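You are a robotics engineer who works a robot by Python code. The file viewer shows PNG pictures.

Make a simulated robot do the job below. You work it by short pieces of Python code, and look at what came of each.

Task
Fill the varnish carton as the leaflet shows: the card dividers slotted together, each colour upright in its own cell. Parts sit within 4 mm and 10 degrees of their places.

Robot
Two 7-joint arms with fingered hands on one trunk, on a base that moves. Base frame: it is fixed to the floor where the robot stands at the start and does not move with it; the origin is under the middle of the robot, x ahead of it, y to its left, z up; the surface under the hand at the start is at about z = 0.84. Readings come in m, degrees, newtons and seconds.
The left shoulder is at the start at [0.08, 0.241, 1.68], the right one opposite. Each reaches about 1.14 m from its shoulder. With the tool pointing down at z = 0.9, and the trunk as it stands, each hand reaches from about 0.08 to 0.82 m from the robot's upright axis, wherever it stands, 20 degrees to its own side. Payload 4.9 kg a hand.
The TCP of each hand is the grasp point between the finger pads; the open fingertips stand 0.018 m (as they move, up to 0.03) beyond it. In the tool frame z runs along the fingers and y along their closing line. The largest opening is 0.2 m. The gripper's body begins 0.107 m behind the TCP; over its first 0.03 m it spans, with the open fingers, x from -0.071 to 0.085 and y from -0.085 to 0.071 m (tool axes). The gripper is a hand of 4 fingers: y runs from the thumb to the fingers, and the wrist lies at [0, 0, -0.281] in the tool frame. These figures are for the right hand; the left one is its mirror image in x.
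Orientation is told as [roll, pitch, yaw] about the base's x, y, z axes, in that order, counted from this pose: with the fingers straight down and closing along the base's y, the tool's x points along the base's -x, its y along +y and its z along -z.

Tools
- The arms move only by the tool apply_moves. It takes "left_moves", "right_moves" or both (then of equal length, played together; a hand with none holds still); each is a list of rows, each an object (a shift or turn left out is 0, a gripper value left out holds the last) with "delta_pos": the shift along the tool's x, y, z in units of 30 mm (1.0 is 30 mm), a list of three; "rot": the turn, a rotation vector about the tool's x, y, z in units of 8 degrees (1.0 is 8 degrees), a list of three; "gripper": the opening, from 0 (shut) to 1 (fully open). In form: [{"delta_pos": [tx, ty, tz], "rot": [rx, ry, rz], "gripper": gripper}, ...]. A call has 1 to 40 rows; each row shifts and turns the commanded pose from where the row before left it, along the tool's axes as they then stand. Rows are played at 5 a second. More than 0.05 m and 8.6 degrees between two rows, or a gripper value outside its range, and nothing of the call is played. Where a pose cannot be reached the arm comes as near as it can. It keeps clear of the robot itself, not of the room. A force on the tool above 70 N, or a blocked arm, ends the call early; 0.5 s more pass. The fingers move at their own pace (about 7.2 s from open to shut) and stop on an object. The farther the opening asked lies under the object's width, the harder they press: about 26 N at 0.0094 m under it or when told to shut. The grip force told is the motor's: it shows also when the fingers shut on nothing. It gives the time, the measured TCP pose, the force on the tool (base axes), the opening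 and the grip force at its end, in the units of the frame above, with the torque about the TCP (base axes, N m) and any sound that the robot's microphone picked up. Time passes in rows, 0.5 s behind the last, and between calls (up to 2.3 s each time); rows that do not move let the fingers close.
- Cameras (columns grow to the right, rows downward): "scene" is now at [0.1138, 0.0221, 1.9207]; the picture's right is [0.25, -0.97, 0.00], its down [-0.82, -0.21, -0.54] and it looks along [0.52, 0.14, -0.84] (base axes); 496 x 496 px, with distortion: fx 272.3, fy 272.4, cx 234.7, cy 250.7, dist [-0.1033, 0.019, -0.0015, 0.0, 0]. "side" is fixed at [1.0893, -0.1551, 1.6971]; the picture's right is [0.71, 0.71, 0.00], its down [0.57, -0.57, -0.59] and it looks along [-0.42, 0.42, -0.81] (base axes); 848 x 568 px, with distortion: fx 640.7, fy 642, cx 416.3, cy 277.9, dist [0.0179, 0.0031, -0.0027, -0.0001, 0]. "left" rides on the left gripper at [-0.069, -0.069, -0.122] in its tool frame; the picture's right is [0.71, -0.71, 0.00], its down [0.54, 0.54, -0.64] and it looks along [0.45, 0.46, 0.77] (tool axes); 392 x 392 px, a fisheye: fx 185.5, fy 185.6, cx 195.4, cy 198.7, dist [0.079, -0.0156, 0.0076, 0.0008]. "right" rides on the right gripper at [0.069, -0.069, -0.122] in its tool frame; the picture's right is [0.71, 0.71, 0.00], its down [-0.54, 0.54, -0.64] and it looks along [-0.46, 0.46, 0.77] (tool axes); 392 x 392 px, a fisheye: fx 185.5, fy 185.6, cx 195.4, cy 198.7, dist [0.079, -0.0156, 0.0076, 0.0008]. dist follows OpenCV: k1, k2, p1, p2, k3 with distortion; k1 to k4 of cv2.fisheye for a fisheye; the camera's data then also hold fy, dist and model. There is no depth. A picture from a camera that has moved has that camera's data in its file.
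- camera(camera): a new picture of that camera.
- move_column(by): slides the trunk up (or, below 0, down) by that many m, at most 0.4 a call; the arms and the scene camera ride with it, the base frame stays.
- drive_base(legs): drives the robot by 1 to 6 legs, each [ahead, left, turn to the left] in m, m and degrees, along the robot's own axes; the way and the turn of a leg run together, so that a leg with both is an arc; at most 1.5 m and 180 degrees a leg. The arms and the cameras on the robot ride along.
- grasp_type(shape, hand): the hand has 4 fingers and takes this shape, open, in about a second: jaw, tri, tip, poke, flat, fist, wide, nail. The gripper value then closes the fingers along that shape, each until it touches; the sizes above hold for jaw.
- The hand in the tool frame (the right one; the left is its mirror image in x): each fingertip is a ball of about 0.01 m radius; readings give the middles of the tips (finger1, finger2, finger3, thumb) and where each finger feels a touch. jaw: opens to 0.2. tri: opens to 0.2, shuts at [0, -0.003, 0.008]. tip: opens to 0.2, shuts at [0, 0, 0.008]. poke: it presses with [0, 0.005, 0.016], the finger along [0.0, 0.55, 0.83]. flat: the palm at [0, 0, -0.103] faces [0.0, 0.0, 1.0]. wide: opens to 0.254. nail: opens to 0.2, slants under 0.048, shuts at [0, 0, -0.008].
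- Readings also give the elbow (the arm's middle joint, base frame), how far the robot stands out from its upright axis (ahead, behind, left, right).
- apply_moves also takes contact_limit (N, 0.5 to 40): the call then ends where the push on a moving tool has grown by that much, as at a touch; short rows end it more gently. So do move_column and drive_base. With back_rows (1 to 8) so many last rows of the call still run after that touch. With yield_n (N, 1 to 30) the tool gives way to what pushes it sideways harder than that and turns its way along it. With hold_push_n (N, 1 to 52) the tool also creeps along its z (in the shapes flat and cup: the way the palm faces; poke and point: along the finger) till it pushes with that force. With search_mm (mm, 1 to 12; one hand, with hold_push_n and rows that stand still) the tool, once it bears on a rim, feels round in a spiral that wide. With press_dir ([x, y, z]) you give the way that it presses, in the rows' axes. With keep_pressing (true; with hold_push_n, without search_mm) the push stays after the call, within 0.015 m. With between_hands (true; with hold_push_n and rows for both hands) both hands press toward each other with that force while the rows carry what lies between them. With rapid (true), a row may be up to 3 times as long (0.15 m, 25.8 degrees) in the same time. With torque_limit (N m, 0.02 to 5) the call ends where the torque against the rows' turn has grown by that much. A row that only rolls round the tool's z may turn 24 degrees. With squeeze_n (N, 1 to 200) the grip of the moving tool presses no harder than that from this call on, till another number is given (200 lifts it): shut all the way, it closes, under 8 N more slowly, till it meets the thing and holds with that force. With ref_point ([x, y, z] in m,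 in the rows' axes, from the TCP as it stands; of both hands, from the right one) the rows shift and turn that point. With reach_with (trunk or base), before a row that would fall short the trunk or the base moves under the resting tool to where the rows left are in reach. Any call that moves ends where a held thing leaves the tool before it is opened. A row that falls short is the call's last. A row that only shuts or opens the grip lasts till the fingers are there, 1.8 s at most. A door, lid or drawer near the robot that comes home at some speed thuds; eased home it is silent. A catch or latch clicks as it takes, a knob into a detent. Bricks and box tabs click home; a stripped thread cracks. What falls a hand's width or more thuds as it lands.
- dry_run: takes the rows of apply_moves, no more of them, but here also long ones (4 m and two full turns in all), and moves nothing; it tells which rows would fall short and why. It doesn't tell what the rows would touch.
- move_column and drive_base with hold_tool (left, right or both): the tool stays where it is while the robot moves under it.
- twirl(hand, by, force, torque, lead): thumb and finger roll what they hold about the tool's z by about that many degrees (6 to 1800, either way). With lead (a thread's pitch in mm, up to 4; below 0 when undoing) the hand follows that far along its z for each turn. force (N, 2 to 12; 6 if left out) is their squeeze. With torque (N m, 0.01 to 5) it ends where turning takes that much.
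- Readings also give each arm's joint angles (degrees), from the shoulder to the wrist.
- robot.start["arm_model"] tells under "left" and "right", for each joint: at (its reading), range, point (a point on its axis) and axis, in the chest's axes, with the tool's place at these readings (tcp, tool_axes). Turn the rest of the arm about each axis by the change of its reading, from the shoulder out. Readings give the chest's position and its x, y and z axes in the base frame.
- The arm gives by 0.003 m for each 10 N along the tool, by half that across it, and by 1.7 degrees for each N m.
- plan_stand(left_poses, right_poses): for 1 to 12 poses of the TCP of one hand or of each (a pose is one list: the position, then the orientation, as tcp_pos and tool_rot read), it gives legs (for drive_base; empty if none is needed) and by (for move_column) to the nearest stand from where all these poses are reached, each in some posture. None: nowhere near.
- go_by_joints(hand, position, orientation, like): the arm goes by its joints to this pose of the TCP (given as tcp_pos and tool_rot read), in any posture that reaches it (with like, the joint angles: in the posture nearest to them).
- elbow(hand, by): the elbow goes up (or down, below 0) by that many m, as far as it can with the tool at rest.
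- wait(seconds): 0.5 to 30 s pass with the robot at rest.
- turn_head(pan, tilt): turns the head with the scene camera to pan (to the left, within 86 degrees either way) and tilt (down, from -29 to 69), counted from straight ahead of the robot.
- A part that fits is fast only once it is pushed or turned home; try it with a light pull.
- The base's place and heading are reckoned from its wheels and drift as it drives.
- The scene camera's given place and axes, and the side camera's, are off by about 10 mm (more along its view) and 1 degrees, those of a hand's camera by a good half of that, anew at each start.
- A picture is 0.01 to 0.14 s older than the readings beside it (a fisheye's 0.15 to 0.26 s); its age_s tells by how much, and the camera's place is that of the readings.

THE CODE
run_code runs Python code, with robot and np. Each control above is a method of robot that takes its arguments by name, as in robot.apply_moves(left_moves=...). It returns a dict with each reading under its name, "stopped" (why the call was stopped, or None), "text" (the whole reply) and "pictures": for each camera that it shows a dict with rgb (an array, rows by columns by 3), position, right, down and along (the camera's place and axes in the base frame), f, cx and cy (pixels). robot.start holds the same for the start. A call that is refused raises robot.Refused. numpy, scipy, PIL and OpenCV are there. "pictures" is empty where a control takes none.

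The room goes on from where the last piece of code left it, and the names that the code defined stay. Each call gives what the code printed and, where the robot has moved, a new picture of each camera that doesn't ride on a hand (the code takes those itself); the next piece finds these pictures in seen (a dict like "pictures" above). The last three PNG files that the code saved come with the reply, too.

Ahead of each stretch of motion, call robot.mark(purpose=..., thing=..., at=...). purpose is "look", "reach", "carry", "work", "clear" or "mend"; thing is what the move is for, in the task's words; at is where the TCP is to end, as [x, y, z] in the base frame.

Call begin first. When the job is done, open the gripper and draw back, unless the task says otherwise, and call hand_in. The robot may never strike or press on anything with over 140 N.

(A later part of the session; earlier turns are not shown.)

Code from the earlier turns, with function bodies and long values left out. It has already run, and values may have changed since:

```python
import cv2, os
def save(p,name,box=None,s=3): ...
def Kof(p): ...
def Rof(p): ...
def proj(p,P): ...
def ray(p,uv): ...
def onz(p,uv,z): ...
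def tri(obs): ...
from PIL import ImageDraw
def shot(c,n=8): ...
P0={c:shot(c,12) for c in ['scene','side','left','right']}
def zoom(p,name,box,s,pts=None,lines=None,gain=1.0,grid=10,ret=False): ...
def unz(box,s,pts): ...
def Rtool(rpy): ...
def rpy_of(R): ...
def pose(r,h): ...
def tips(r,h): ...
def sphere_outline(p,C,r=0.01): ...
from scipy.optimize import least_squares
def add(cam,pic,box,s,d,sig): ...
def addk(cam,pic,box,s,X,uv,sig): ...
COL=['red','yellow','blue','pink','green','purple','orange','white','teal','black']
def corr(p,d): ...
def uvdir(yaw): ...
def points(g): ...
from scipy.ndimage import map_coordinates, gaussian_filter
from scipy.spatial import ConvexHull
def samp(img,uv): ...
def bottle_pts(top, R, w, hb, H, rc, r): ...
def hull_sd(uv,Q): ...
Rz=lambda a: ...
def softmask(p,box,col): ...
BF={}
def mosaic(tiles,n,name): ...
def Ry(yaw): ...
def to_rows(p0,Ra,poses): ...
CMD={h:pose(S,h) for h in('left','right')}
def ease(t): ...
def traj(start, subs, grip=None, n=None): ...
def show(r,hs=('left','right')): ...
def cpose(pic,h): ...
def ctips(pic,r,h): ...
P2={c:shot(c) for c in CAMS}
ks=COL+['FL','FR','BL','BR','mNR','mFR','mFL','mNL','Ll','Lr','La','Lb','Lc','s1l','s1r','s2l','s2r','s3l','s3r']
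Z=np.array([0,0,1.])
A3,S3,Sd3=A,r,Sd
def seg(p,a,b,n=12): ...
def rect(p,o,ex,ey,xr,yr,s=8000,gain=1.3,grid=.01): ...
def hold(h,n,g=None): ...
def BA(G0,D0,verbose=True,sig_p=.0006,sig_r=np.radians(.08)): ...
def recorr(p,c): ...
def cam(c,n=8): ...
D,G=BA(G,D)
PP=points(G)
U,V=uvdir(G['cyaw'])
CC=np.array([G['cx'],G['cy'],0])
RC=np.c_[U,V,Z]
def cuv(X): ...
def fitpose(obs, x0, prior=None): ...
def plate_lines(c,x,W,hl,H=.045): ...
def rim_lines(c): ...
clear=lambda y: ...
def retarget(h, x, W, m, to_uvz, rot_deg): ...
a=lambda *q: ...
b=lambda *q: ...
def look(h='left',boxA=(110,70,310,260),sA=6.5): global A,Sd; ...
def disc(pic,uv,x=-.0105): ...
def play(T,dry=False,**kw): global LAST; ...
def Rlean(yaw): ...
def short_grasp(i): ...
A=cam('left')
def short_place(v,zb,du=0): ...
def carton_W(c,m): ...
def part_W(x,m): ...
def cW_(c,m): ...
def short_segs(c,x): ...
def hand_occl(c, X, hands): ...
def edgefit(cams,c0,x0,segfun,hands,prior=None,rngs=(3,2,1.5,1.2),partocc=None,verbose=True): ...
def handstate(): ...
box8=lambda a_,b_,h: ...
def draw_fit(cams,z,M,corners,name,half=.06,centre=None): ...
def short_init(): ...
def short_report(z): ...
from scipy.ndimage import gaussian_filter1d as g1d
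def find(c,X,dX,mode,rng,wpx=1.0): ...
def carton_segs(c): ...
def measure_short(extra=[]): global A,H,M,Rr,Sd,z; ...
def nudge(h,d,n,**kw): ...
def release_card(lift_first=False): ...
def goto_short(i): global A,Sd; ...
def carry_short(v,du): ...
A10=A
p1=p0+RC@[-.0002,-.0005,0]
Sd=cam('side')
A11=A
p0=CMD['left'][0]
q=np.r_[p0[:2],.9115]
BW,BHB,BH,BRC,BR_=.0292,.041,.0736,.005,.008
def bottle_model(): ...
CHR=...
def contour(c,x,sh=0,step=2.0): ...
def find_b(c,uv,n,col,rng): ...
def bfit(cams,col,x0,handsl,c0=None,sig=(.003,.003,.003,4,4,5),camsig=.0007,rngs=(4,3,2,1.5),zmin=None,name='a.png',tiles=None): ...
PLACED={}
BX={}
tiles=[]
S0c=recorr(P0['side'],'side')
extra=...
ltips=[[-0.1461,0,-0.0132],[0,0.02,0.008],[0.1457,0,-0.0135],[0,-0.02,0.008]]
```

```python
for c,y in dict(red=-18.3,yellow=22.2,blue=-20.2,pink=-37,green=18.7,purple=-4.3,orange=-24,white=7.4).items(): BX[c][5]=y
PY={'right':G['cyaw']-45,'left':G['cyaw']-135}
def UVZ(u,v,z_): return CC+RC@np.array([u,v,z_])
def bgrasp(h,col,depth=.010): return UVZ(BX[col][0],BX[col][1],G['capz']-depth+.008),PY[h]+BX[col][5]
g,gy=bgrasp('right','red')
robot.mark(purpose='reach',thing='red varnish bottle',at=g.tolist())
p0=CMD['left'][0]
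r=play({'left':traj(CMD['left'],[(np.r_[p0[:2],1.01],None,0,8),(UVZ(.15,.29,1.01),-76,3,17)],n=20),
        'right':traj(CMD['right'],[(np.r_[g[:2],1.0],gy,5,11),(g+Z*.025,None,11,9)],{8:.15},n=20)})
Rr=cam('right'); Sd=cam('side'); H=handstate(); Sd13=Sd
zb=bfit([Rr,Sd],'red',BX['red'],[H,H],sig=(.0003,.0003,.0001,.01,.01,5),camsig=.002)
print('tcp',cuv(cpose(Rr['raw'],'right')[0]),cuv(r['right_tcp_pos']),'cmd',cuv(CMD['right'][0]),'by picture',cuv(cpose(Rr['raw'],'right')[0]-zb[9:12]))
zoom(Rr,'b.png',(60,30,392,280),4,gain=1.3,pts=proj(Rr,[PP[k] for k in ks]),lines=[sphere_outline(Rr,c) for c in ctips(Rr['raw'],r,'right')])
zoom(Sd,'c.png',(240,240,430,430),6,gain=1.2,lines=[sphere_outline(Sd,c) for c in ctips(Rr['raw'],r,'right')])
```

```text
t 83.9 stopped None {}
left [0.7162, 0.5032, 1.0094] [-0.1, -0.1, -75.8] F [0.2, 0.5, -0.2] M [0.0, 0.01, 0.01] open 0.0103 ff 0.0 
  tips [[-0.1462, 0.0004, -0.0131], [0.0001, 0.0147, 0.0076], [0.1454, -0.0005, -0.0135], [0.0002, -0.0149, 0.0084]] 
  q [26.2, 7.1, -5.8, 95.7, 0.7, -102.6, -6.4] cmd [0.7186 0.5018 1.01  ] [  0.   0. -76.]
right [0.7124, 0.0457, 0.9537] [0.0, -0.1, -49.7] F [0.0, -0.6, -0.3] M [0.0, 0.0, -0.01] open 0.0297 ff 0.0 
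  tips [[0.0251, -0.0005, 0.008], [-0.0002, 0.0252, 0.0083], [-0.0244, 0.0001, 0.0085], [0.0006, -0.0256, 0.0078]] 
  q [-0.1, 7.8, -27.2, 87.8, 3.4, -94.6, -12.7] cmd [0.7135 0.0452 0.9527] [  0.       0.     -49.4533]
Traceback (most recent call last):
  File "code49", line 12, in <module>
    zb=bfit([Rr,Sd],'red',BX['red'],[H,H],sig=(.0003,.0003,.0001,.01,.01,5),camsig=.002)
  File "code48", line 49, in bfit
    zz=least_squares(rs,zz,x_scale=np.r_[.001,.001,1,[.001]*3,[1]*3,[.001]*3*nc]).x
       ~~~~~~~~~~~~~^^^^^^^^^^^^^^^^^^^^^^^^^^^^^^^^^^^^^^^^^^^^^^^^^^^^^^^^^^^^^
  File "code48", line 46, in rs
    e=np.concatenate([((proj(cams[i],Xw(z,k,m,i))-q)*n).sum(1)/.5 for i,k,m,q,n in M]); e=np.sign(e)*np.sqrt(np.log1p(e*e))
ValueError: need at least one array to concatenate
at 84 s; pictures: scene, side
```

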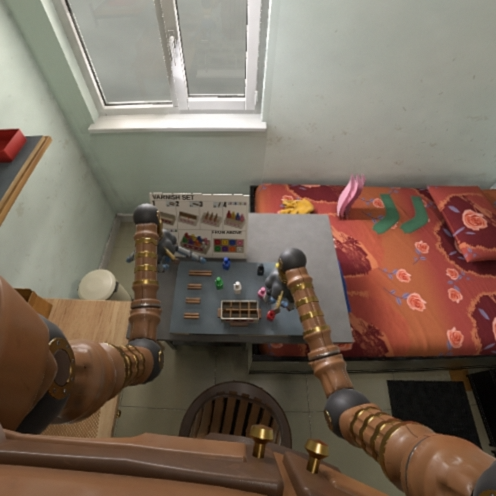

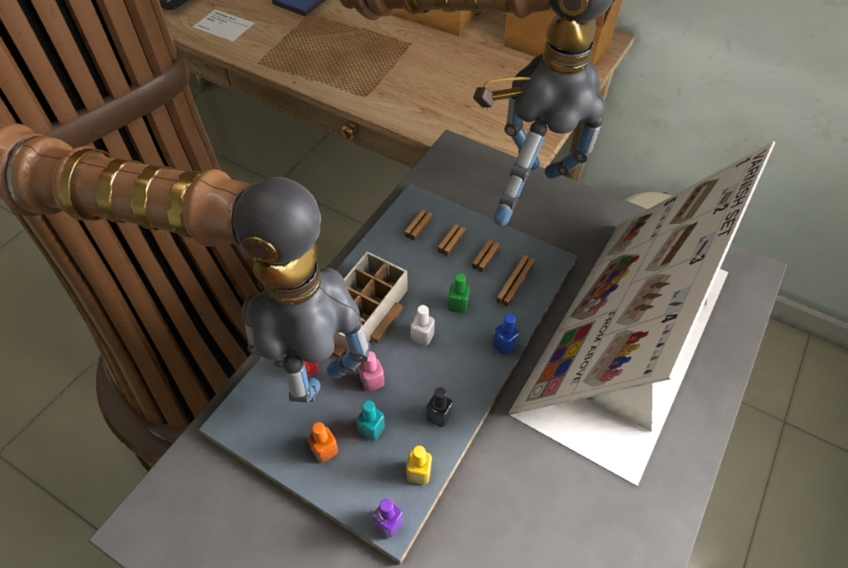

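```python
print('tcp',cuv(cpose(Rr['raw'],'right')[0]),cuv(r['right_tcp_pos']),'cmd',cuv(CMD['right'][0]))
zoom(Rr,'b.png',(110,70,392,280),5,gain=1.3,pts=proj(Rr,[PP[k] for k in ks]),lines=[sphere_outline(Rr,c) for c in ctips(Rr['raw'],r,'right')])
zoom(Sd,'c.png',(240,240,430,430),6,gain=1.2,lines=[sphere_outline(Sd,c) for c in ctips(Rr['raw'],r,'right')])
```

```text
tcp [  37.  -151.5  953.6] [  34.9 -151.4  953.7] cmd [  35.9 -152.1  952.7]
at 84 s; pictures: b.png, c.png
```

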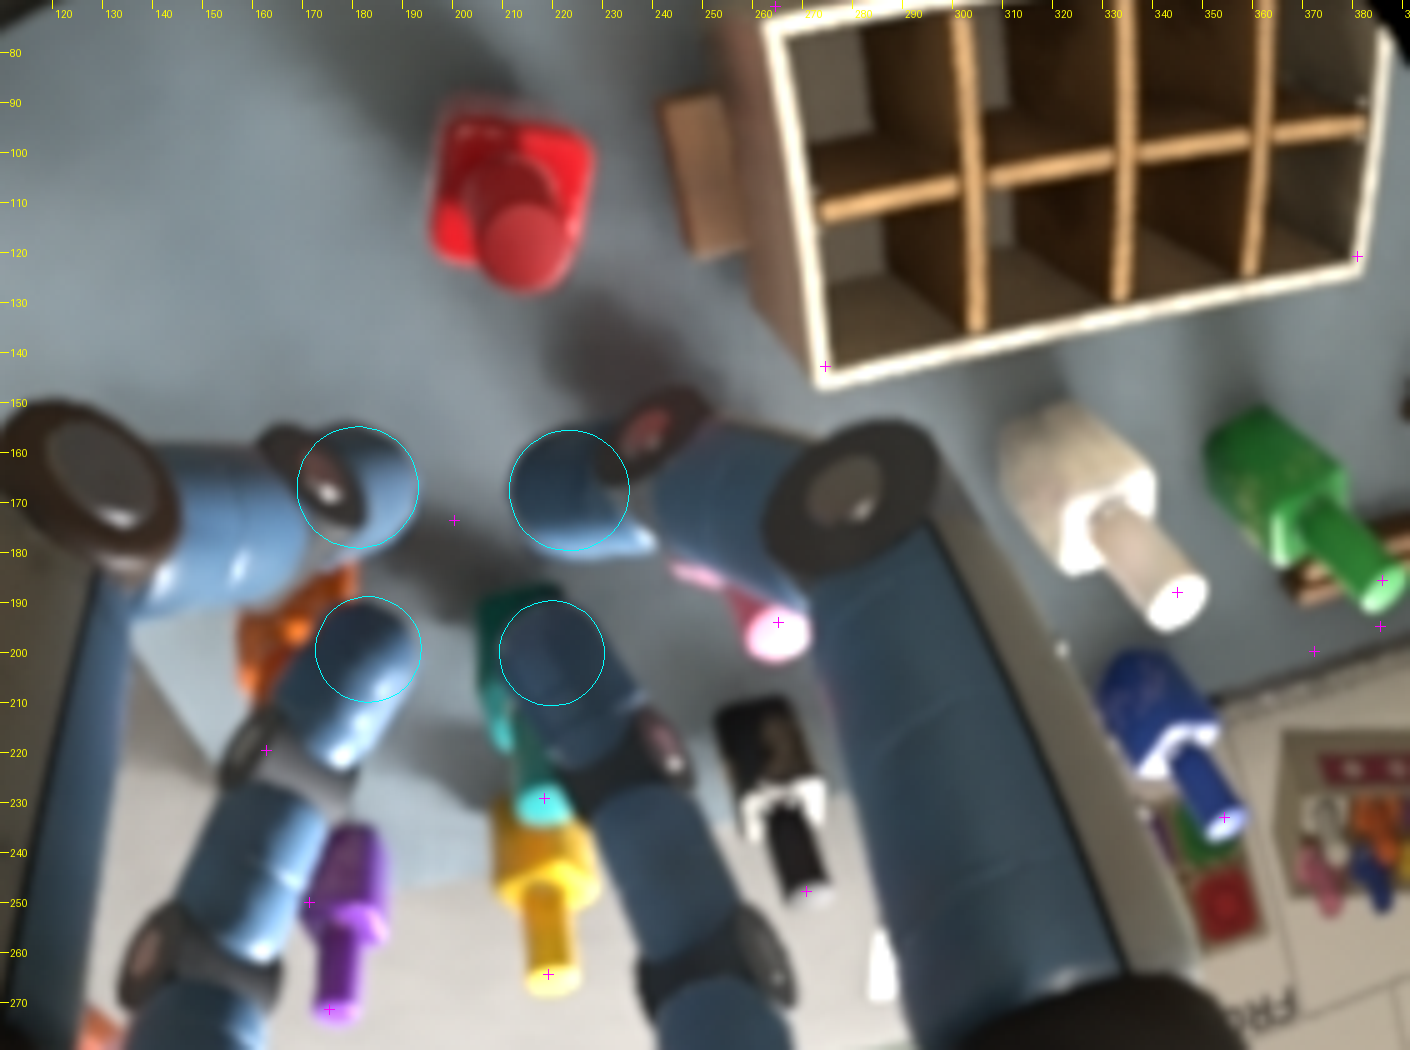

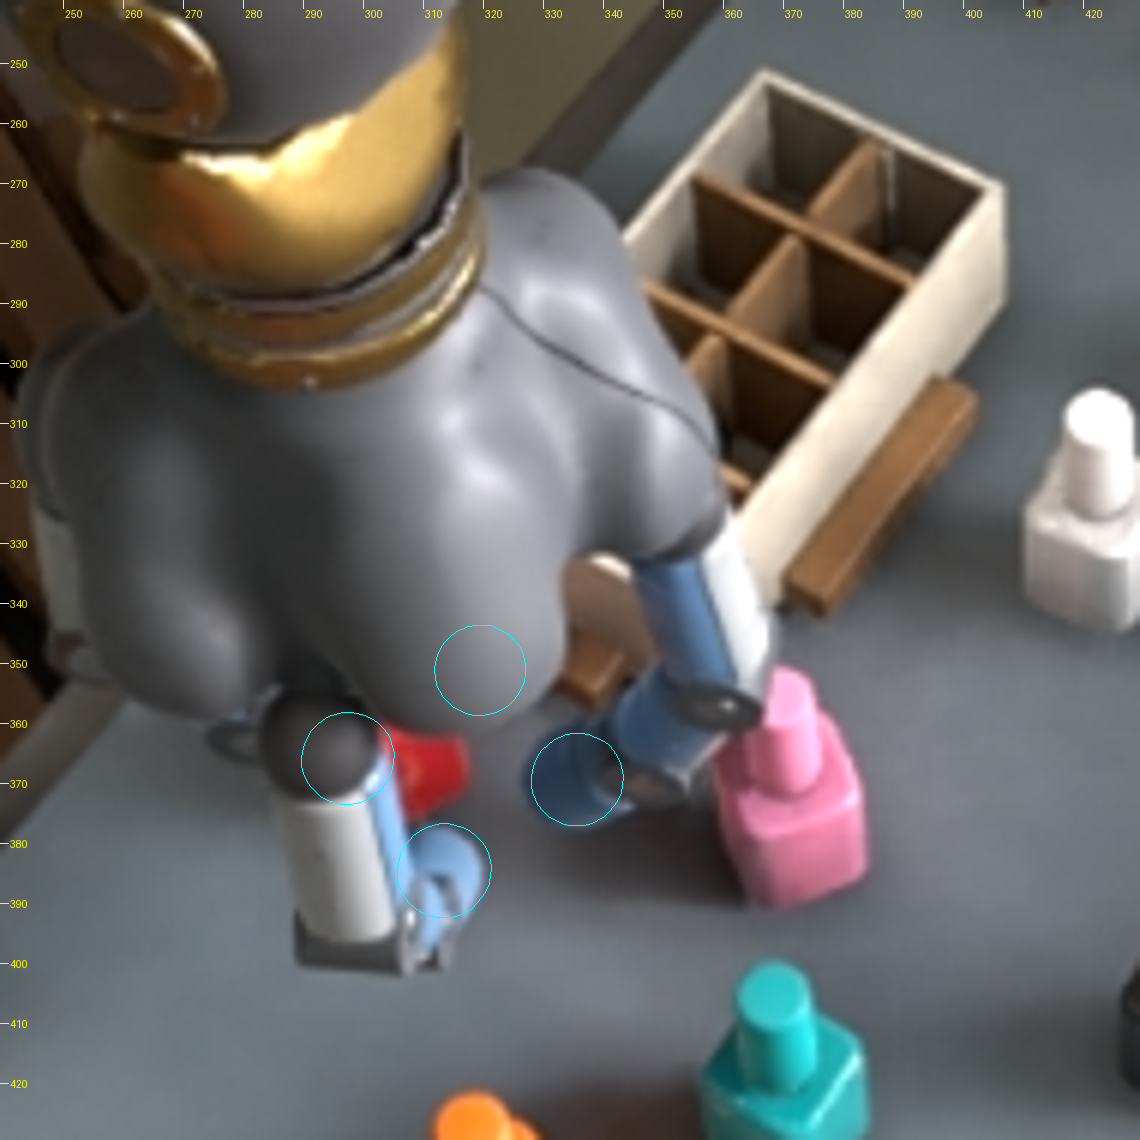

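```python
R13,S13=Rr,r
add('right',Rr['raw'],(110,70),5,dict(pink=(778,634),white=(1175,601),green=(1383,587),blue=(1224,823),yellow=(553,979),purple=(336,1012),teal=(544,806)),0.5)
X=onz(Rr,unz((110,70),5,(525,249)),G['capz'])[0]; print('red now',X,cuv(X))
tl=[]
res_=[bfit([Rr,Sd],'red',np.r_[(X-CC)@RC,0,0,y],[H,H],sig=(.003,.003,.0001,.01,.01,15),camsig=.0005,tiles=tl) for y in(-40,-25,-10)]
mosaic(tl,4,'a.png')
Sc=cam('scene'); zoom(Sc,'b.png',(200,250,320,340),10,gain=1.2)
print(LAST['text'][-700:])
```

```text
red now [0.6614 0.0597 0.9297] [ -11.4 -125.6  929.7]
red top [ -11.9 -124.5  929.7] rot [  0.   -0.  -21.8] carton [0. 0.] 0.0 shifts [ 0.3 -0.  -0.  -0.   0.   0. ] n [41, 3]
red top [ -11.9 -124.5  929.7] rot [  0.   -0.  -21.5] carton [0. 0.] 0.0 shifts [ 0.4 -0.  -0.  -0.   0.   0. ] n [41, 3]
red top [ -11.9 -124.5  929.7] rot [  0.   -0.  -21.5] carton [0. 0.] 0.0 shifts [ 0.3 -0.  -0.  -0.   0.   0. ] n [41, 3]
ight_opening: 0.0297
right_finger_force: 0.0
right_shape: jaw
right_fingertips: [[0.0251, -0.0005, 0.008], [-0.0002, 0.0252, 0.0083], [-0.0244, 0.0001, 0.0085], [0.0006, -0.0256, 0.0078]]
right_joint angles: [-0.1, 7.8, -27.2, 87.8, 3.4, -94.6, -12.7]
right_elbow: [0.3392, -0.1474, 1.2447]
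left joints allow a turn about the tool's z of: [170.0, -180.0]
right joints allow a turn about the tool's z of: [180.0, -160.0]
trunk travel left (down, up): [-0.698, 0.142]
robot x, y, heading: [0.1619, 0.0768, 0.2]
stands out: [0.629, 0.3, 0.582, 0.317]
chest position: [0.1647, 0.0775, 1.6804]
chest axes: [[1.0, 0.0041, -0.0032], [-0.0041, 1.0, -0.001], [0.0032, 0.001, 1.0]]
head pan, tilt: [14.7, 57.4]
at 84 s; pictures: a.png, b.png
```

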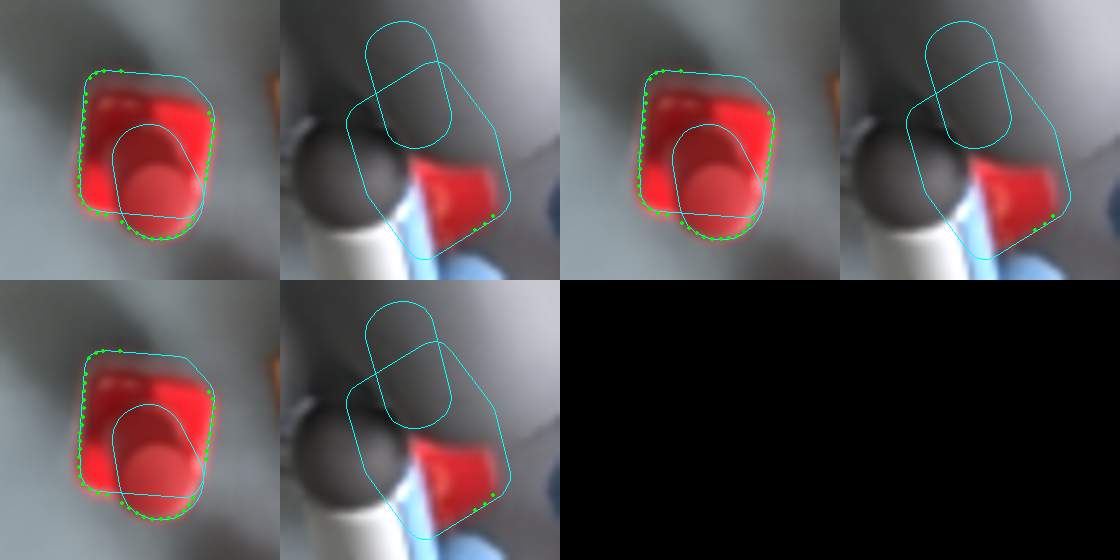

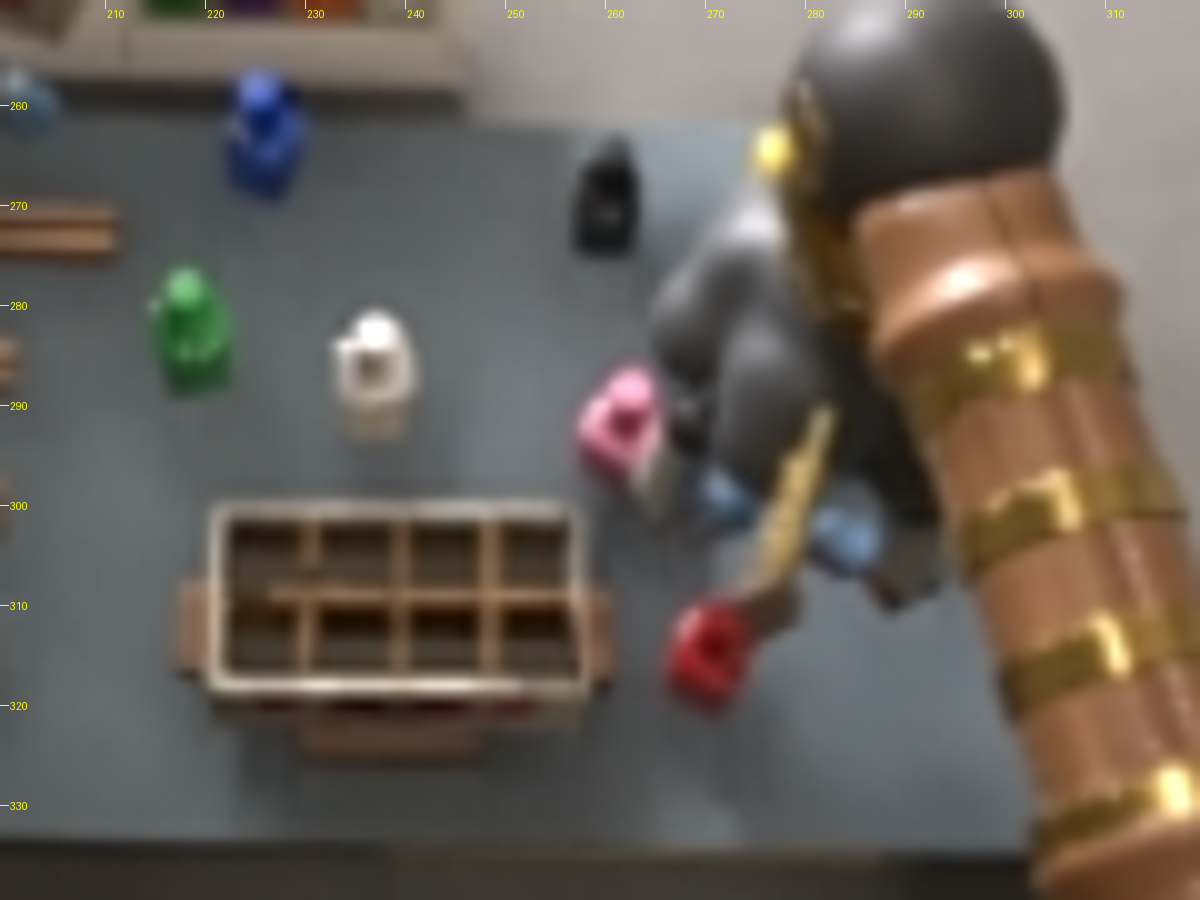

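```python
Dn,Gn=BA(G,D,verbose=False,sig_p=.0008)
print(Dn['right'][:3]*1000,np.degrees(Dn['right'][3:]),D['right'][:3]*1000,np.degrees(D['right'][3:]),[round((Gn[k]-G[k])*1000,2) for k in('cx','cy','cz','pinkx','pinky')])
D['right']=Dn['right']
BX['red']=np.array([-.0133,-.1247,G['capz'],0,0,-21.])
g,gy=bgrasp('right','red'); p0=CMD['right'][0]
robot.mark(purpose='reach',thing='red varnish bottle',at=g.tolist())
r=play({'right':traj(CMD['right'],[(p0+Z*.006,None,0,2),(np.r_[g[:2],p0[2]+.006],gy,0,6),(g+Z*.025,None,4,3)])})
def sight(h,col,side=True):
    global Hc,Sd,H,zb
    Hc=cam(h); Sd=cam('side'); H=handstate()
    zoom(Hc,'b.png',(90,70,330,260),5,gain=1.3,pts=proj(Hc,[UVZ(*BX[k][:3]) for k in BX]),lines=[sphere_outline(Hc,c) for c in ctips(Hc['raw'],LAST,h)])
    zb=bfit([Hc],col,BX[col],[H],sig=(.003,.003,.0001,.01,.01,5),camsig=.00002)
    p_=cpose(Hc['raw'],h)[0]; d=zb[3:6]-(p_-CC)@RC
    # the camera's own height reading is noisy: slide along the sight line to the commanded height
    ray_=(zb[3:6]-[0,0,.025])-(Hc['position']-CC)@RC; dz=p_[2]-np.mean([CMD[h][0][2],CMD[h][0][2],p_[2],LAST[h+'_tcp_pos'][2]])
    d2=d+ray_/ray_[2]*dz
    print('tcp',cuv(p_),cuv(LAST[h+'_tcp_pos']),'cmd',cuv(CMD[h][0]),'\ncap - tcp',np.round(d*1000,1),np.round(d2*1000,1))
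    return d2
d=sight('right','red')
```

```text
[-6.2399  1.4983 -2.3978] [-0.5957  0.172  -0.2032] [-6.4097  1.9351 -1.7562] [-0.4852  0.2539 -0.2031] [np.float64(0.21), np.float64(-0.36), np.float64(0.51), np.float64(0.53), np.float64(-0.32)]
t 86.5 stopped None {}
right [0.6579, 0.0585, 0.9529] [-0.1, -0.1, -52.0] F [-0.1, 0.3, -0.6] M [0.02, -0.02, -0.02] open 0.0297 ff 0.0 
  tips [[0.0251, -0.0005, 0.008], [-0.0002, 0.0252, 0.0083], [-0.0244, 0.0001, 0.0085], [0.0006, -0.0256, 0.0078]] 
  q [-1.2, 1.9, -27.9, 94.1, 0.7, -95.7, -8.6] cmd [0.6593 0.0601 0.9527] [  0.       0.     -52.1533]
red top [ -13.  -125.8  929.6] rot [  0.   -0.  -24.7] carton [0. 0.] 0.0 shifts [ 0. -0. -0.] n [37]
tcp [ -13.  -125.5  953.2] [ -15.  -125.9  952.9] cmd [ -13.3 -124.7  952.7] 
cap - tcp [ -0.1  -0.4 -23.6] [ -0.2  -0.3 -23.2]
at 87 s; pictures: scene, side, b.png, a.png
```

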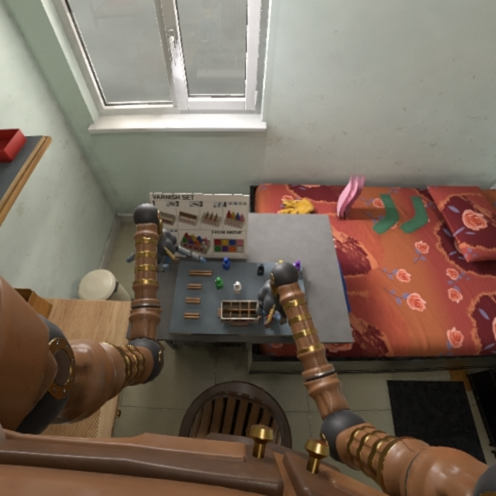

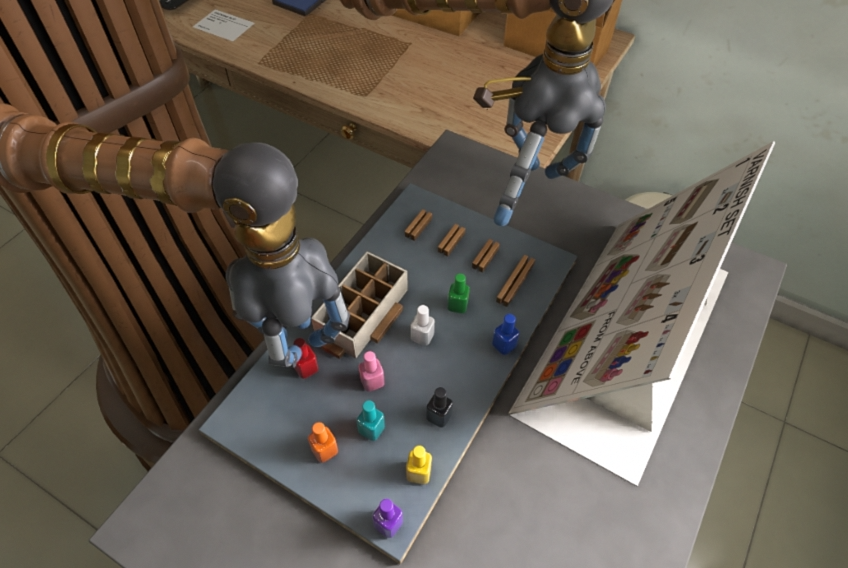

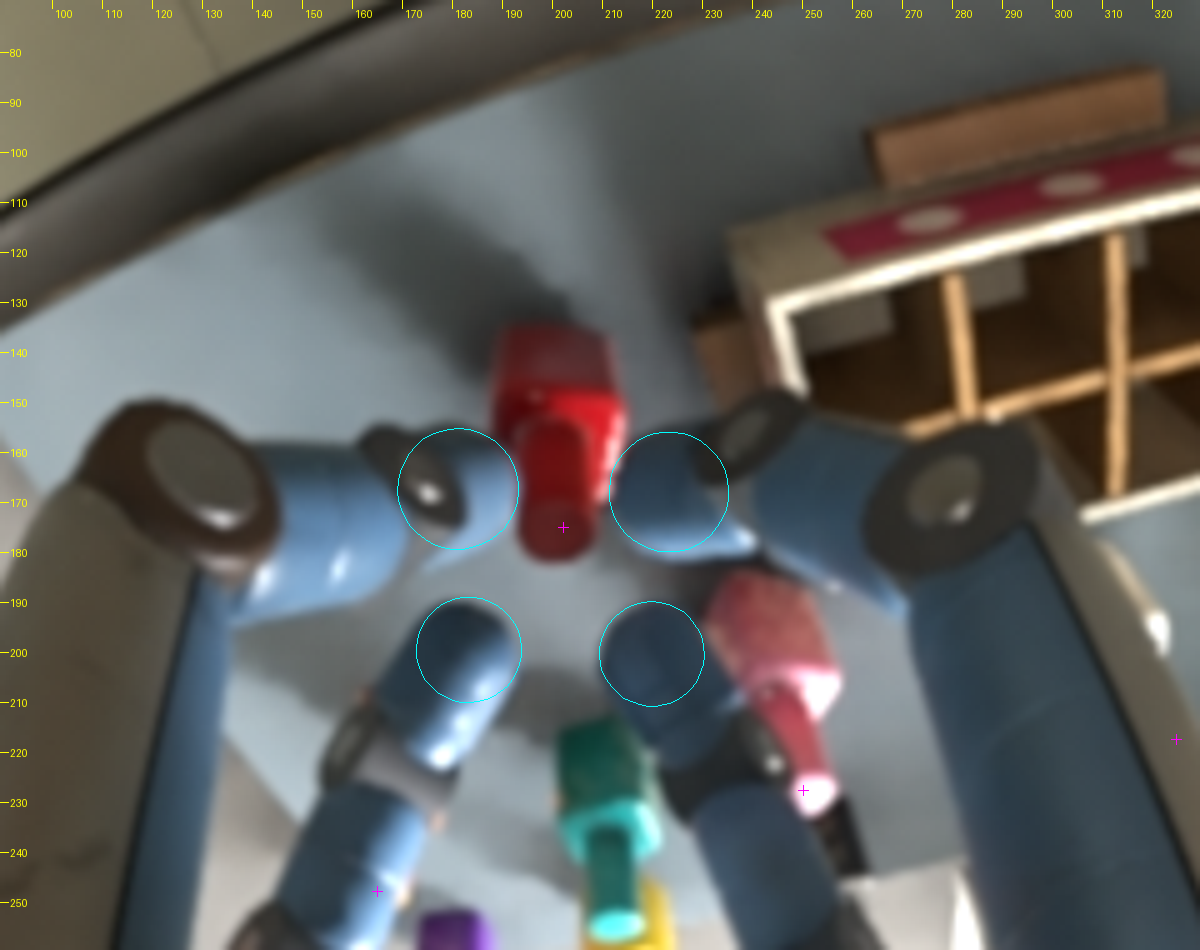

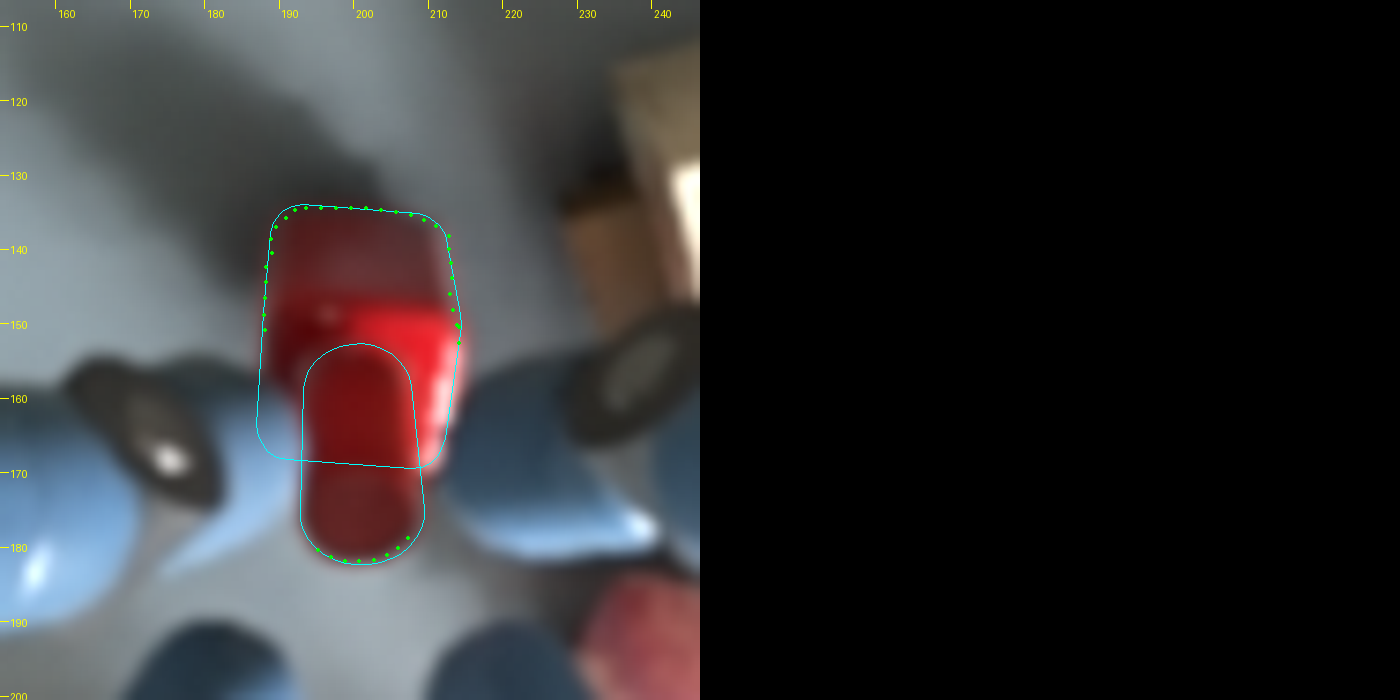

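```python
def take(h,col,d,yaw,depth=.010):
    BX[col][5]=yaw; g,gy=bgrasp(h,col,depth); q=CMD[h][0]+RC@[d[0],d[1],0]
    play({h:traj(CMD[h],[(q,gy,0,3),(np.r_[q[:2],g[2]],None,0,5)])})
    r=play({h:hold(h,2,0.0)},squeeze_n=10); return r
r=take('right','red',d,-24.3)
Hc=cam('right'); Sd=cam('side'); H=handstate()
zb=bfit([Hc,Sd],'red',np.r_[zb[3:6],0,0,-24.3],[H,H])
print(cuv(cpose(Hc['raw'],'right')[0]))
```

```text
t 87.8 stopped None {}
right [0.658, 0.0573, 0.9282] [0.1, 0.1, -55.4] F [0.3, -0.1, 0.2] M [-0.01, -0.03, 0.0] open 0.0297 ff 0.0 
  tips [[0.0251, -0.0005, 0.008], [-0.0002, 0.0252, 0.0083], [-0.0244, 0.0001, 0.0085], [0.0006, -0.0256, 0.0078]] 
  q [-1.2, 1.8, -27.6, 90.8, 1.0, -92.2, -5.5] cmd [0.6591 0.0597 0.9277] [  0.       0.     -55.4533]
t 89.4 stopped None {'right_touch': [[0.0089, -0.0006, 0.0078], [0.0, 0.008, 0.0083], [-0.0081, -0.0002, 0.008], [0.0002, -0.0082, 0.0078]]}
right [0.6581, 0.0575, 0.9282] [0.1, 0.1, -55.4] F [0.3, 0.5, 0.4] M [-0.04, -0.03, 0.0] open 0.0112 ff 9.8 
  tips [[0.0153, -0.0005, 0.0076], [0.0, 0.0154, 0.008], [-0.0147, -0.0001, 0.008], [0.0003, -0.015, 0.0076]] 
  q [-1.2, 1.8, -27.6, 90.8, 0.9, -92.1, -5.5] cmd [0.6591 0.0597 0.9277] [  0.       0.     -55.4533]
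red top [ -13.9 -125.8  929.3] rot [ -1.1   0.2 -26. ] carton [0. 0.] 0.0 shifts [ 0.3  0.2 -0.1 -0.  -0.   0. ] n [41, 26]
[ -13.8 -126.4  927.3]
at 89 s; pictures: scene, side, a.png
```

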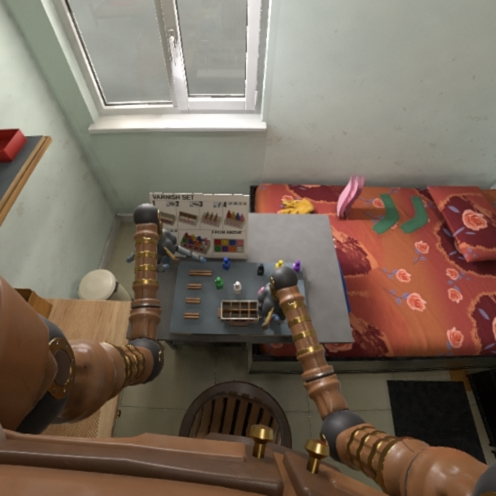

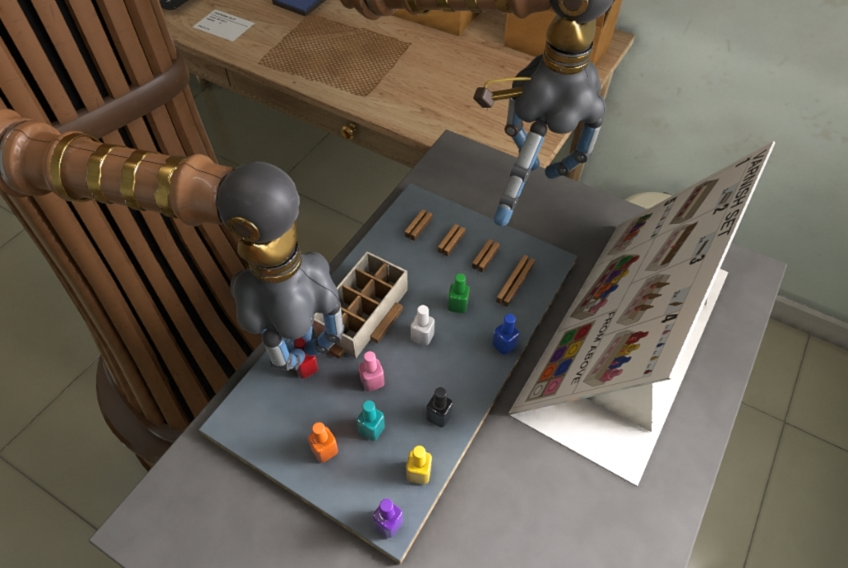

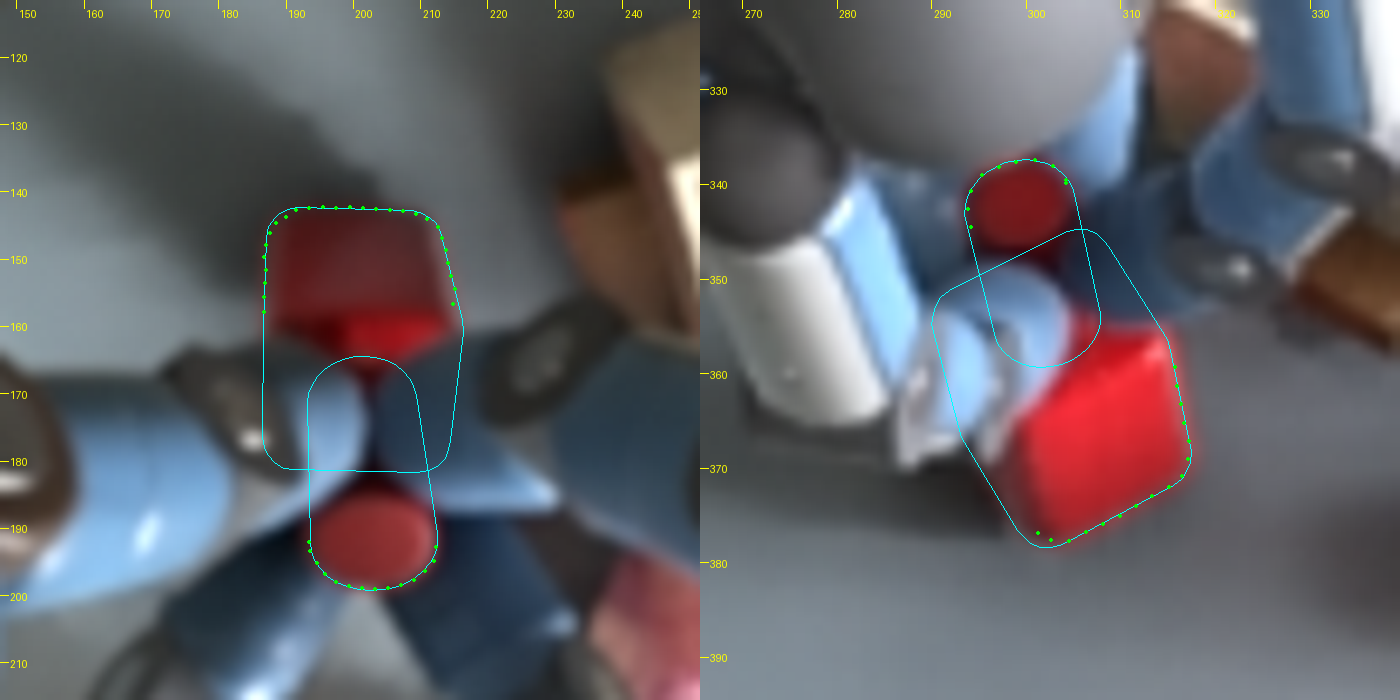

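```python
PITCH=.0358
CELL={c:np.array([(.5 if i<4 else -.5)*PITCH,(1.5-i%4)*PITCH]) for i,c in enumerate(COL[:8])}
COFF=np.array([.0012,-.0014,0.])
def carry(h,col,dyaw=0,ztravel=1.02,depth=.010,n=11,off=(0,0)):
    p0=CMD[h][0]; zh=G['cz']+.006+BH-depth+.008
    q=UVZ(*(CELL[col]+COFF[:2]+off),zh)
    robot.mark(purpose='carry',thing=col+' varnish bottle',at=(q-Z*.052).tolist())
    r=play({h:traj(CMD[h],[(np.r_[p0[:2],ztravel],None,0,7),(np.r_[q[:2],ztravel],PY[h]+dyaw,4,n),(q,None,n+1,5)])})
    return gauge(h,col,depth)
def gauge(h,col,depth=.010):
    global Hc,Sd,H,zb
    Hc=cam(h); Sd=cam('side'); H=handstate(); p_,R_=cpose(Hc['raw'],h)
    print('tcp',cuv(p_),'cmd',cuv(CMD[h][0]))
    x0=np.r_[(p_+R_@[0,0,.008-depth]-CC)@RC,0,0,0]
    zb=bfit([Hc,Sd],col,x0,[H,H],c0=COFF,sig=(.002,.002,.002,4,4,5),zmin=G['cz']-.001)
    rel=lambda m:(((part_W(zb[3:9],m)-CC)@RC-[zb[0],zb[1],G['cz']])@Rz(zb[2])-np.r_[CELL[col],0])*1000
    print('rel. cell: bottom',np.round(rel((0,0,-BH)),1),'shoulder',np.round(rel((0,0,-BH+BHB)),1),'top',np.round(rel((0,0,0)),1),'yaw',round(zb[8]-zb[2],1))
    return rel((0,0,-BH)),rel((0,0,0)),zb[8]-zb[2]
e=carry('right','red',dyaw=1.3,ztravel=1.003)
```

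```text
t 93.2 stopped None {'right_touch': [[0.008, -0.0006, 0.007], [0.0001, 0.0081, 0.0083], [-0.0077, 0.0001, 0.008], [0.0, -0.0081, 0.0077]]}
right [0.6478, 0.2389, 0.9837] [-0.1, -0.1, -30.1] F [-0.6, -0.4, 0.0] M [-0.01, 0.0, -0.01] open 0.0112 ff 10.0 
  tips [[0.0153, -0.0005, 0.0076], [0.0, 0.0154, 0.008], [-0.0147, -0.0001, 0.008], [0.0003, -0.015, 0.0076]] 
  q [-17.2, 17.4, -36.4, 82.0, 10.1, -96.1, -6.2] cmd [0.6483 0.2397 0.9839] [  0.       0.     -29.8533]
tcp [ 20.2  53.  984.3] cmd [ 19.1  52.3 983.9]
red top [ 21.8  51.7 985.2] rot [-1.3  2.1  4.7] carton [ 1.6 -1.3] -0.04 shifts [ 0.3  2.1 -0.6  0.  -0.   0. ] n [32, 30]
rel. cell: bottom [-0.4 -2.5  5.4] shoulder [ 1.1 -1.5 46.4] top [ 2.3 -0.7 78.9] yaw 4.7
at 93 s; pictures: scene, side, a.png
```

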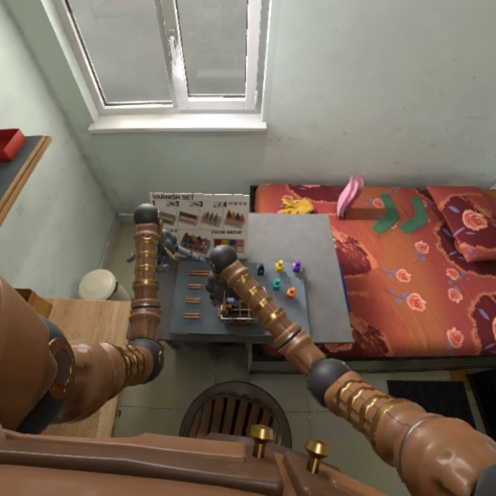

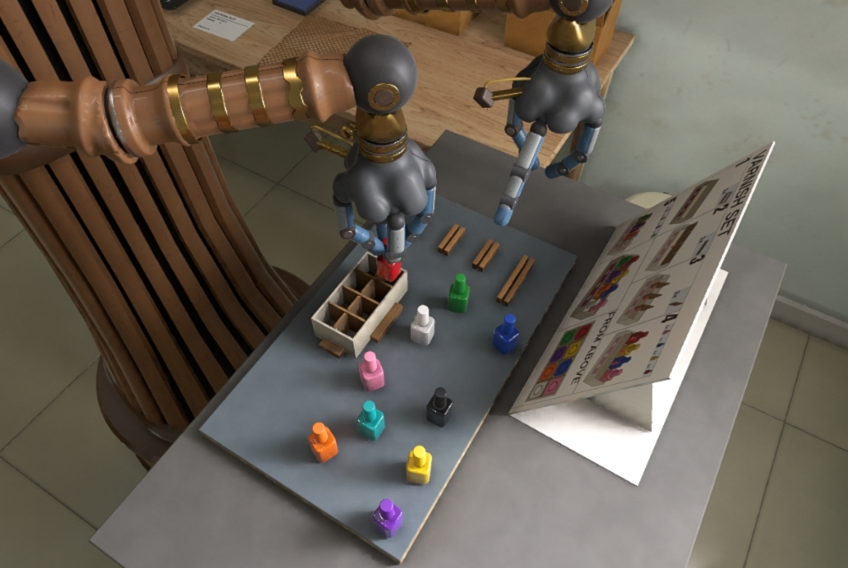

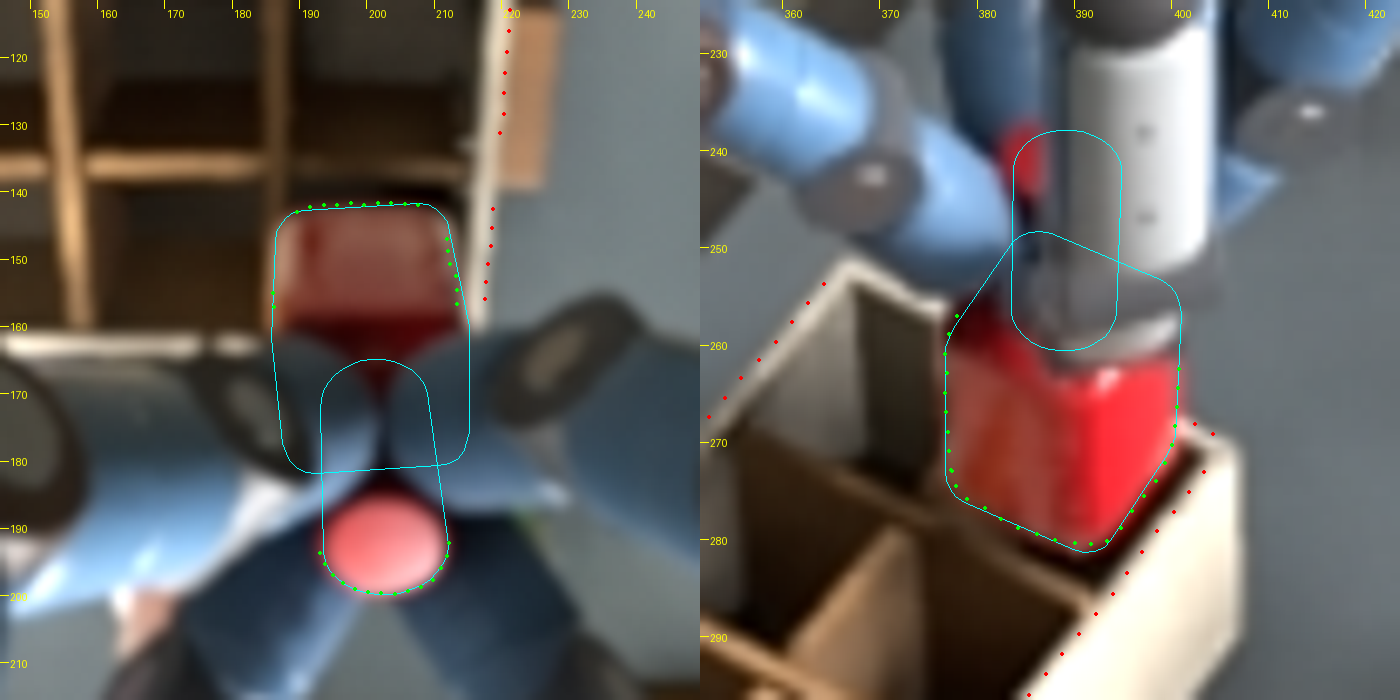

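```python
def closeup(col,zb_=None):
    zbot=part_W(zb[3:9],(0,0,-BH+.002))[2]; o=UVZ(*(CELL[col]+COFF[:2]),zbot)
    mosaic([rect(c,o,-V,U,(-.03,.03),(-.03,.03),s=11000,gain=1.7) for c in(Hc,Sd)],2,'b.png')
closeup('red')
```

```text
at 93 s; pictures: b.png
```

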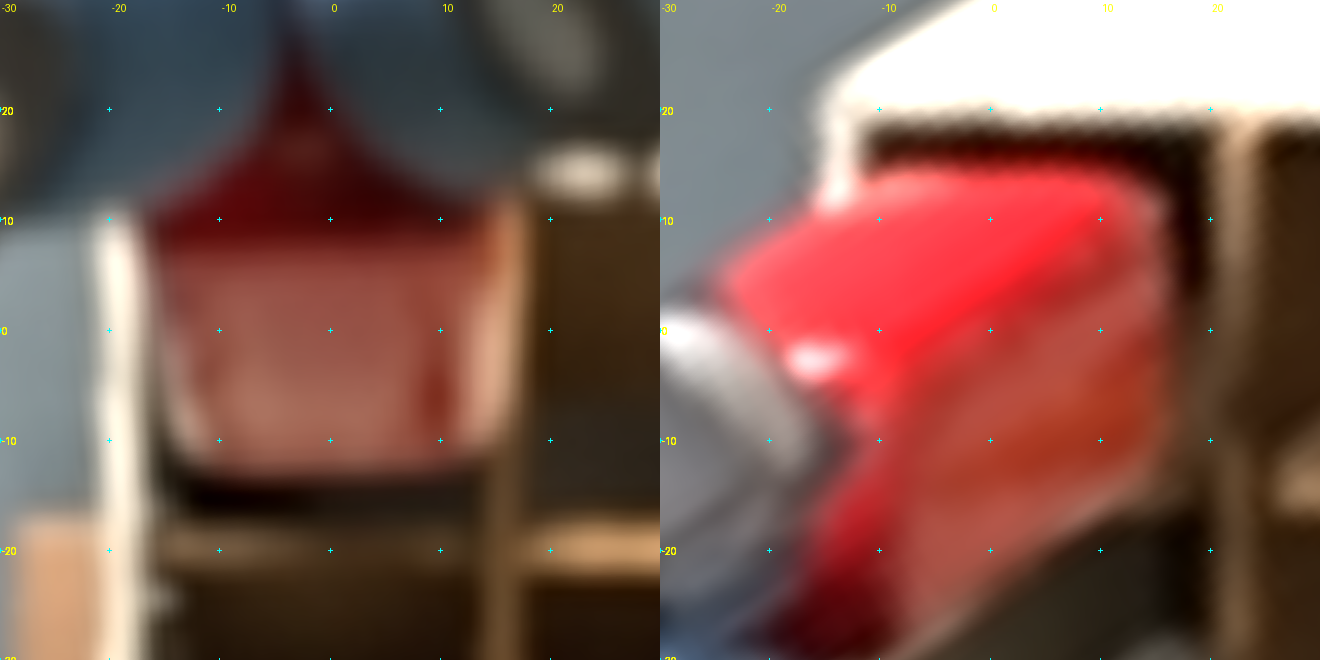

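```python
def lower(h,col,d,dyaw,d2=(0,0),depth=.010,gap=0):
    p0,Ra=CMD[h]; p1=p0+RC@[d[0],d[1],0]/1000; q=p1+RC@[d2[0],d2[1],0]/1000; q[2]=G['capz']+.003-depth+.008+gap
    R1=Rz(dyaw)@Ra; t=[(p0+(p1-p0)*.6-Z*.001,Rz(dyaw*.6)@Ra,None),(p1-Z*.0025,R1,None),(p1-Z*.005,R1,None),(p1-Z*.008,R1,None)]
    s=t[-1][0]; n=int(np.ceil((s[2]-q[2]-.004)/.0048))
    t+=[(s+(q+Z*.004-s)*k/n,R1,None) for k in range(1,n+1)]+[(q+Z*.0013,R1,None),(q,R1,None)]
    r=play({h:t},contact_limit=2.5)
    Hc=cam(h); Sd=cam('side')
    mosaic([zoom(Hc,None,(135,110,265,240),5.4,gain=1.4,ret=True),zoom(Sd,None,(295,230,425,360),5.4,gain=1.3,ret=True)],2,'c.png')
    print('left to go mm',round((CMD[h][0][2]-q[2])*1000,1))
    return r
r=lower('right','red',(-.1,2.0),-1.7,(-.5,-.4))
```

```text
t 97.3 stopped stopped in row 15 (right hand): the force on the tool changed by as much as was asked; the commanded pose now lies on the row's line, as far along as the tool got {'right_touch': [[0.008, 0.0008, 0.0087], [0.0, 0.0081, 0.0077], [-0.0081, -0.0005, 0.0092], [0.0004, -0.0082, 0.008]]}
right [0.6462, 0.2404, 0.9323] [-0.1, -0.2, -31.5] F [0.1, 0.4, -0.4] M [-0.03, 0.01, -0.01] open 0.0113 ff 10.3 
  tips [[0.0153, -0.0005, 0.0076], [0.0, 0.0154, 0.008], [-0.0147, -0.0001, 0.008], [0.0003, -0.015, 0.0076]] 
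  q [-18.6, 17.6, -36.2, 74.3, 10.0, -88.6, -4.9] cmd [0.6474 0.2411 0.9314] [  0.       0.     -31.5533]
left to go mm 0.7
at 97 s; pictures: scene, side, c.png
```

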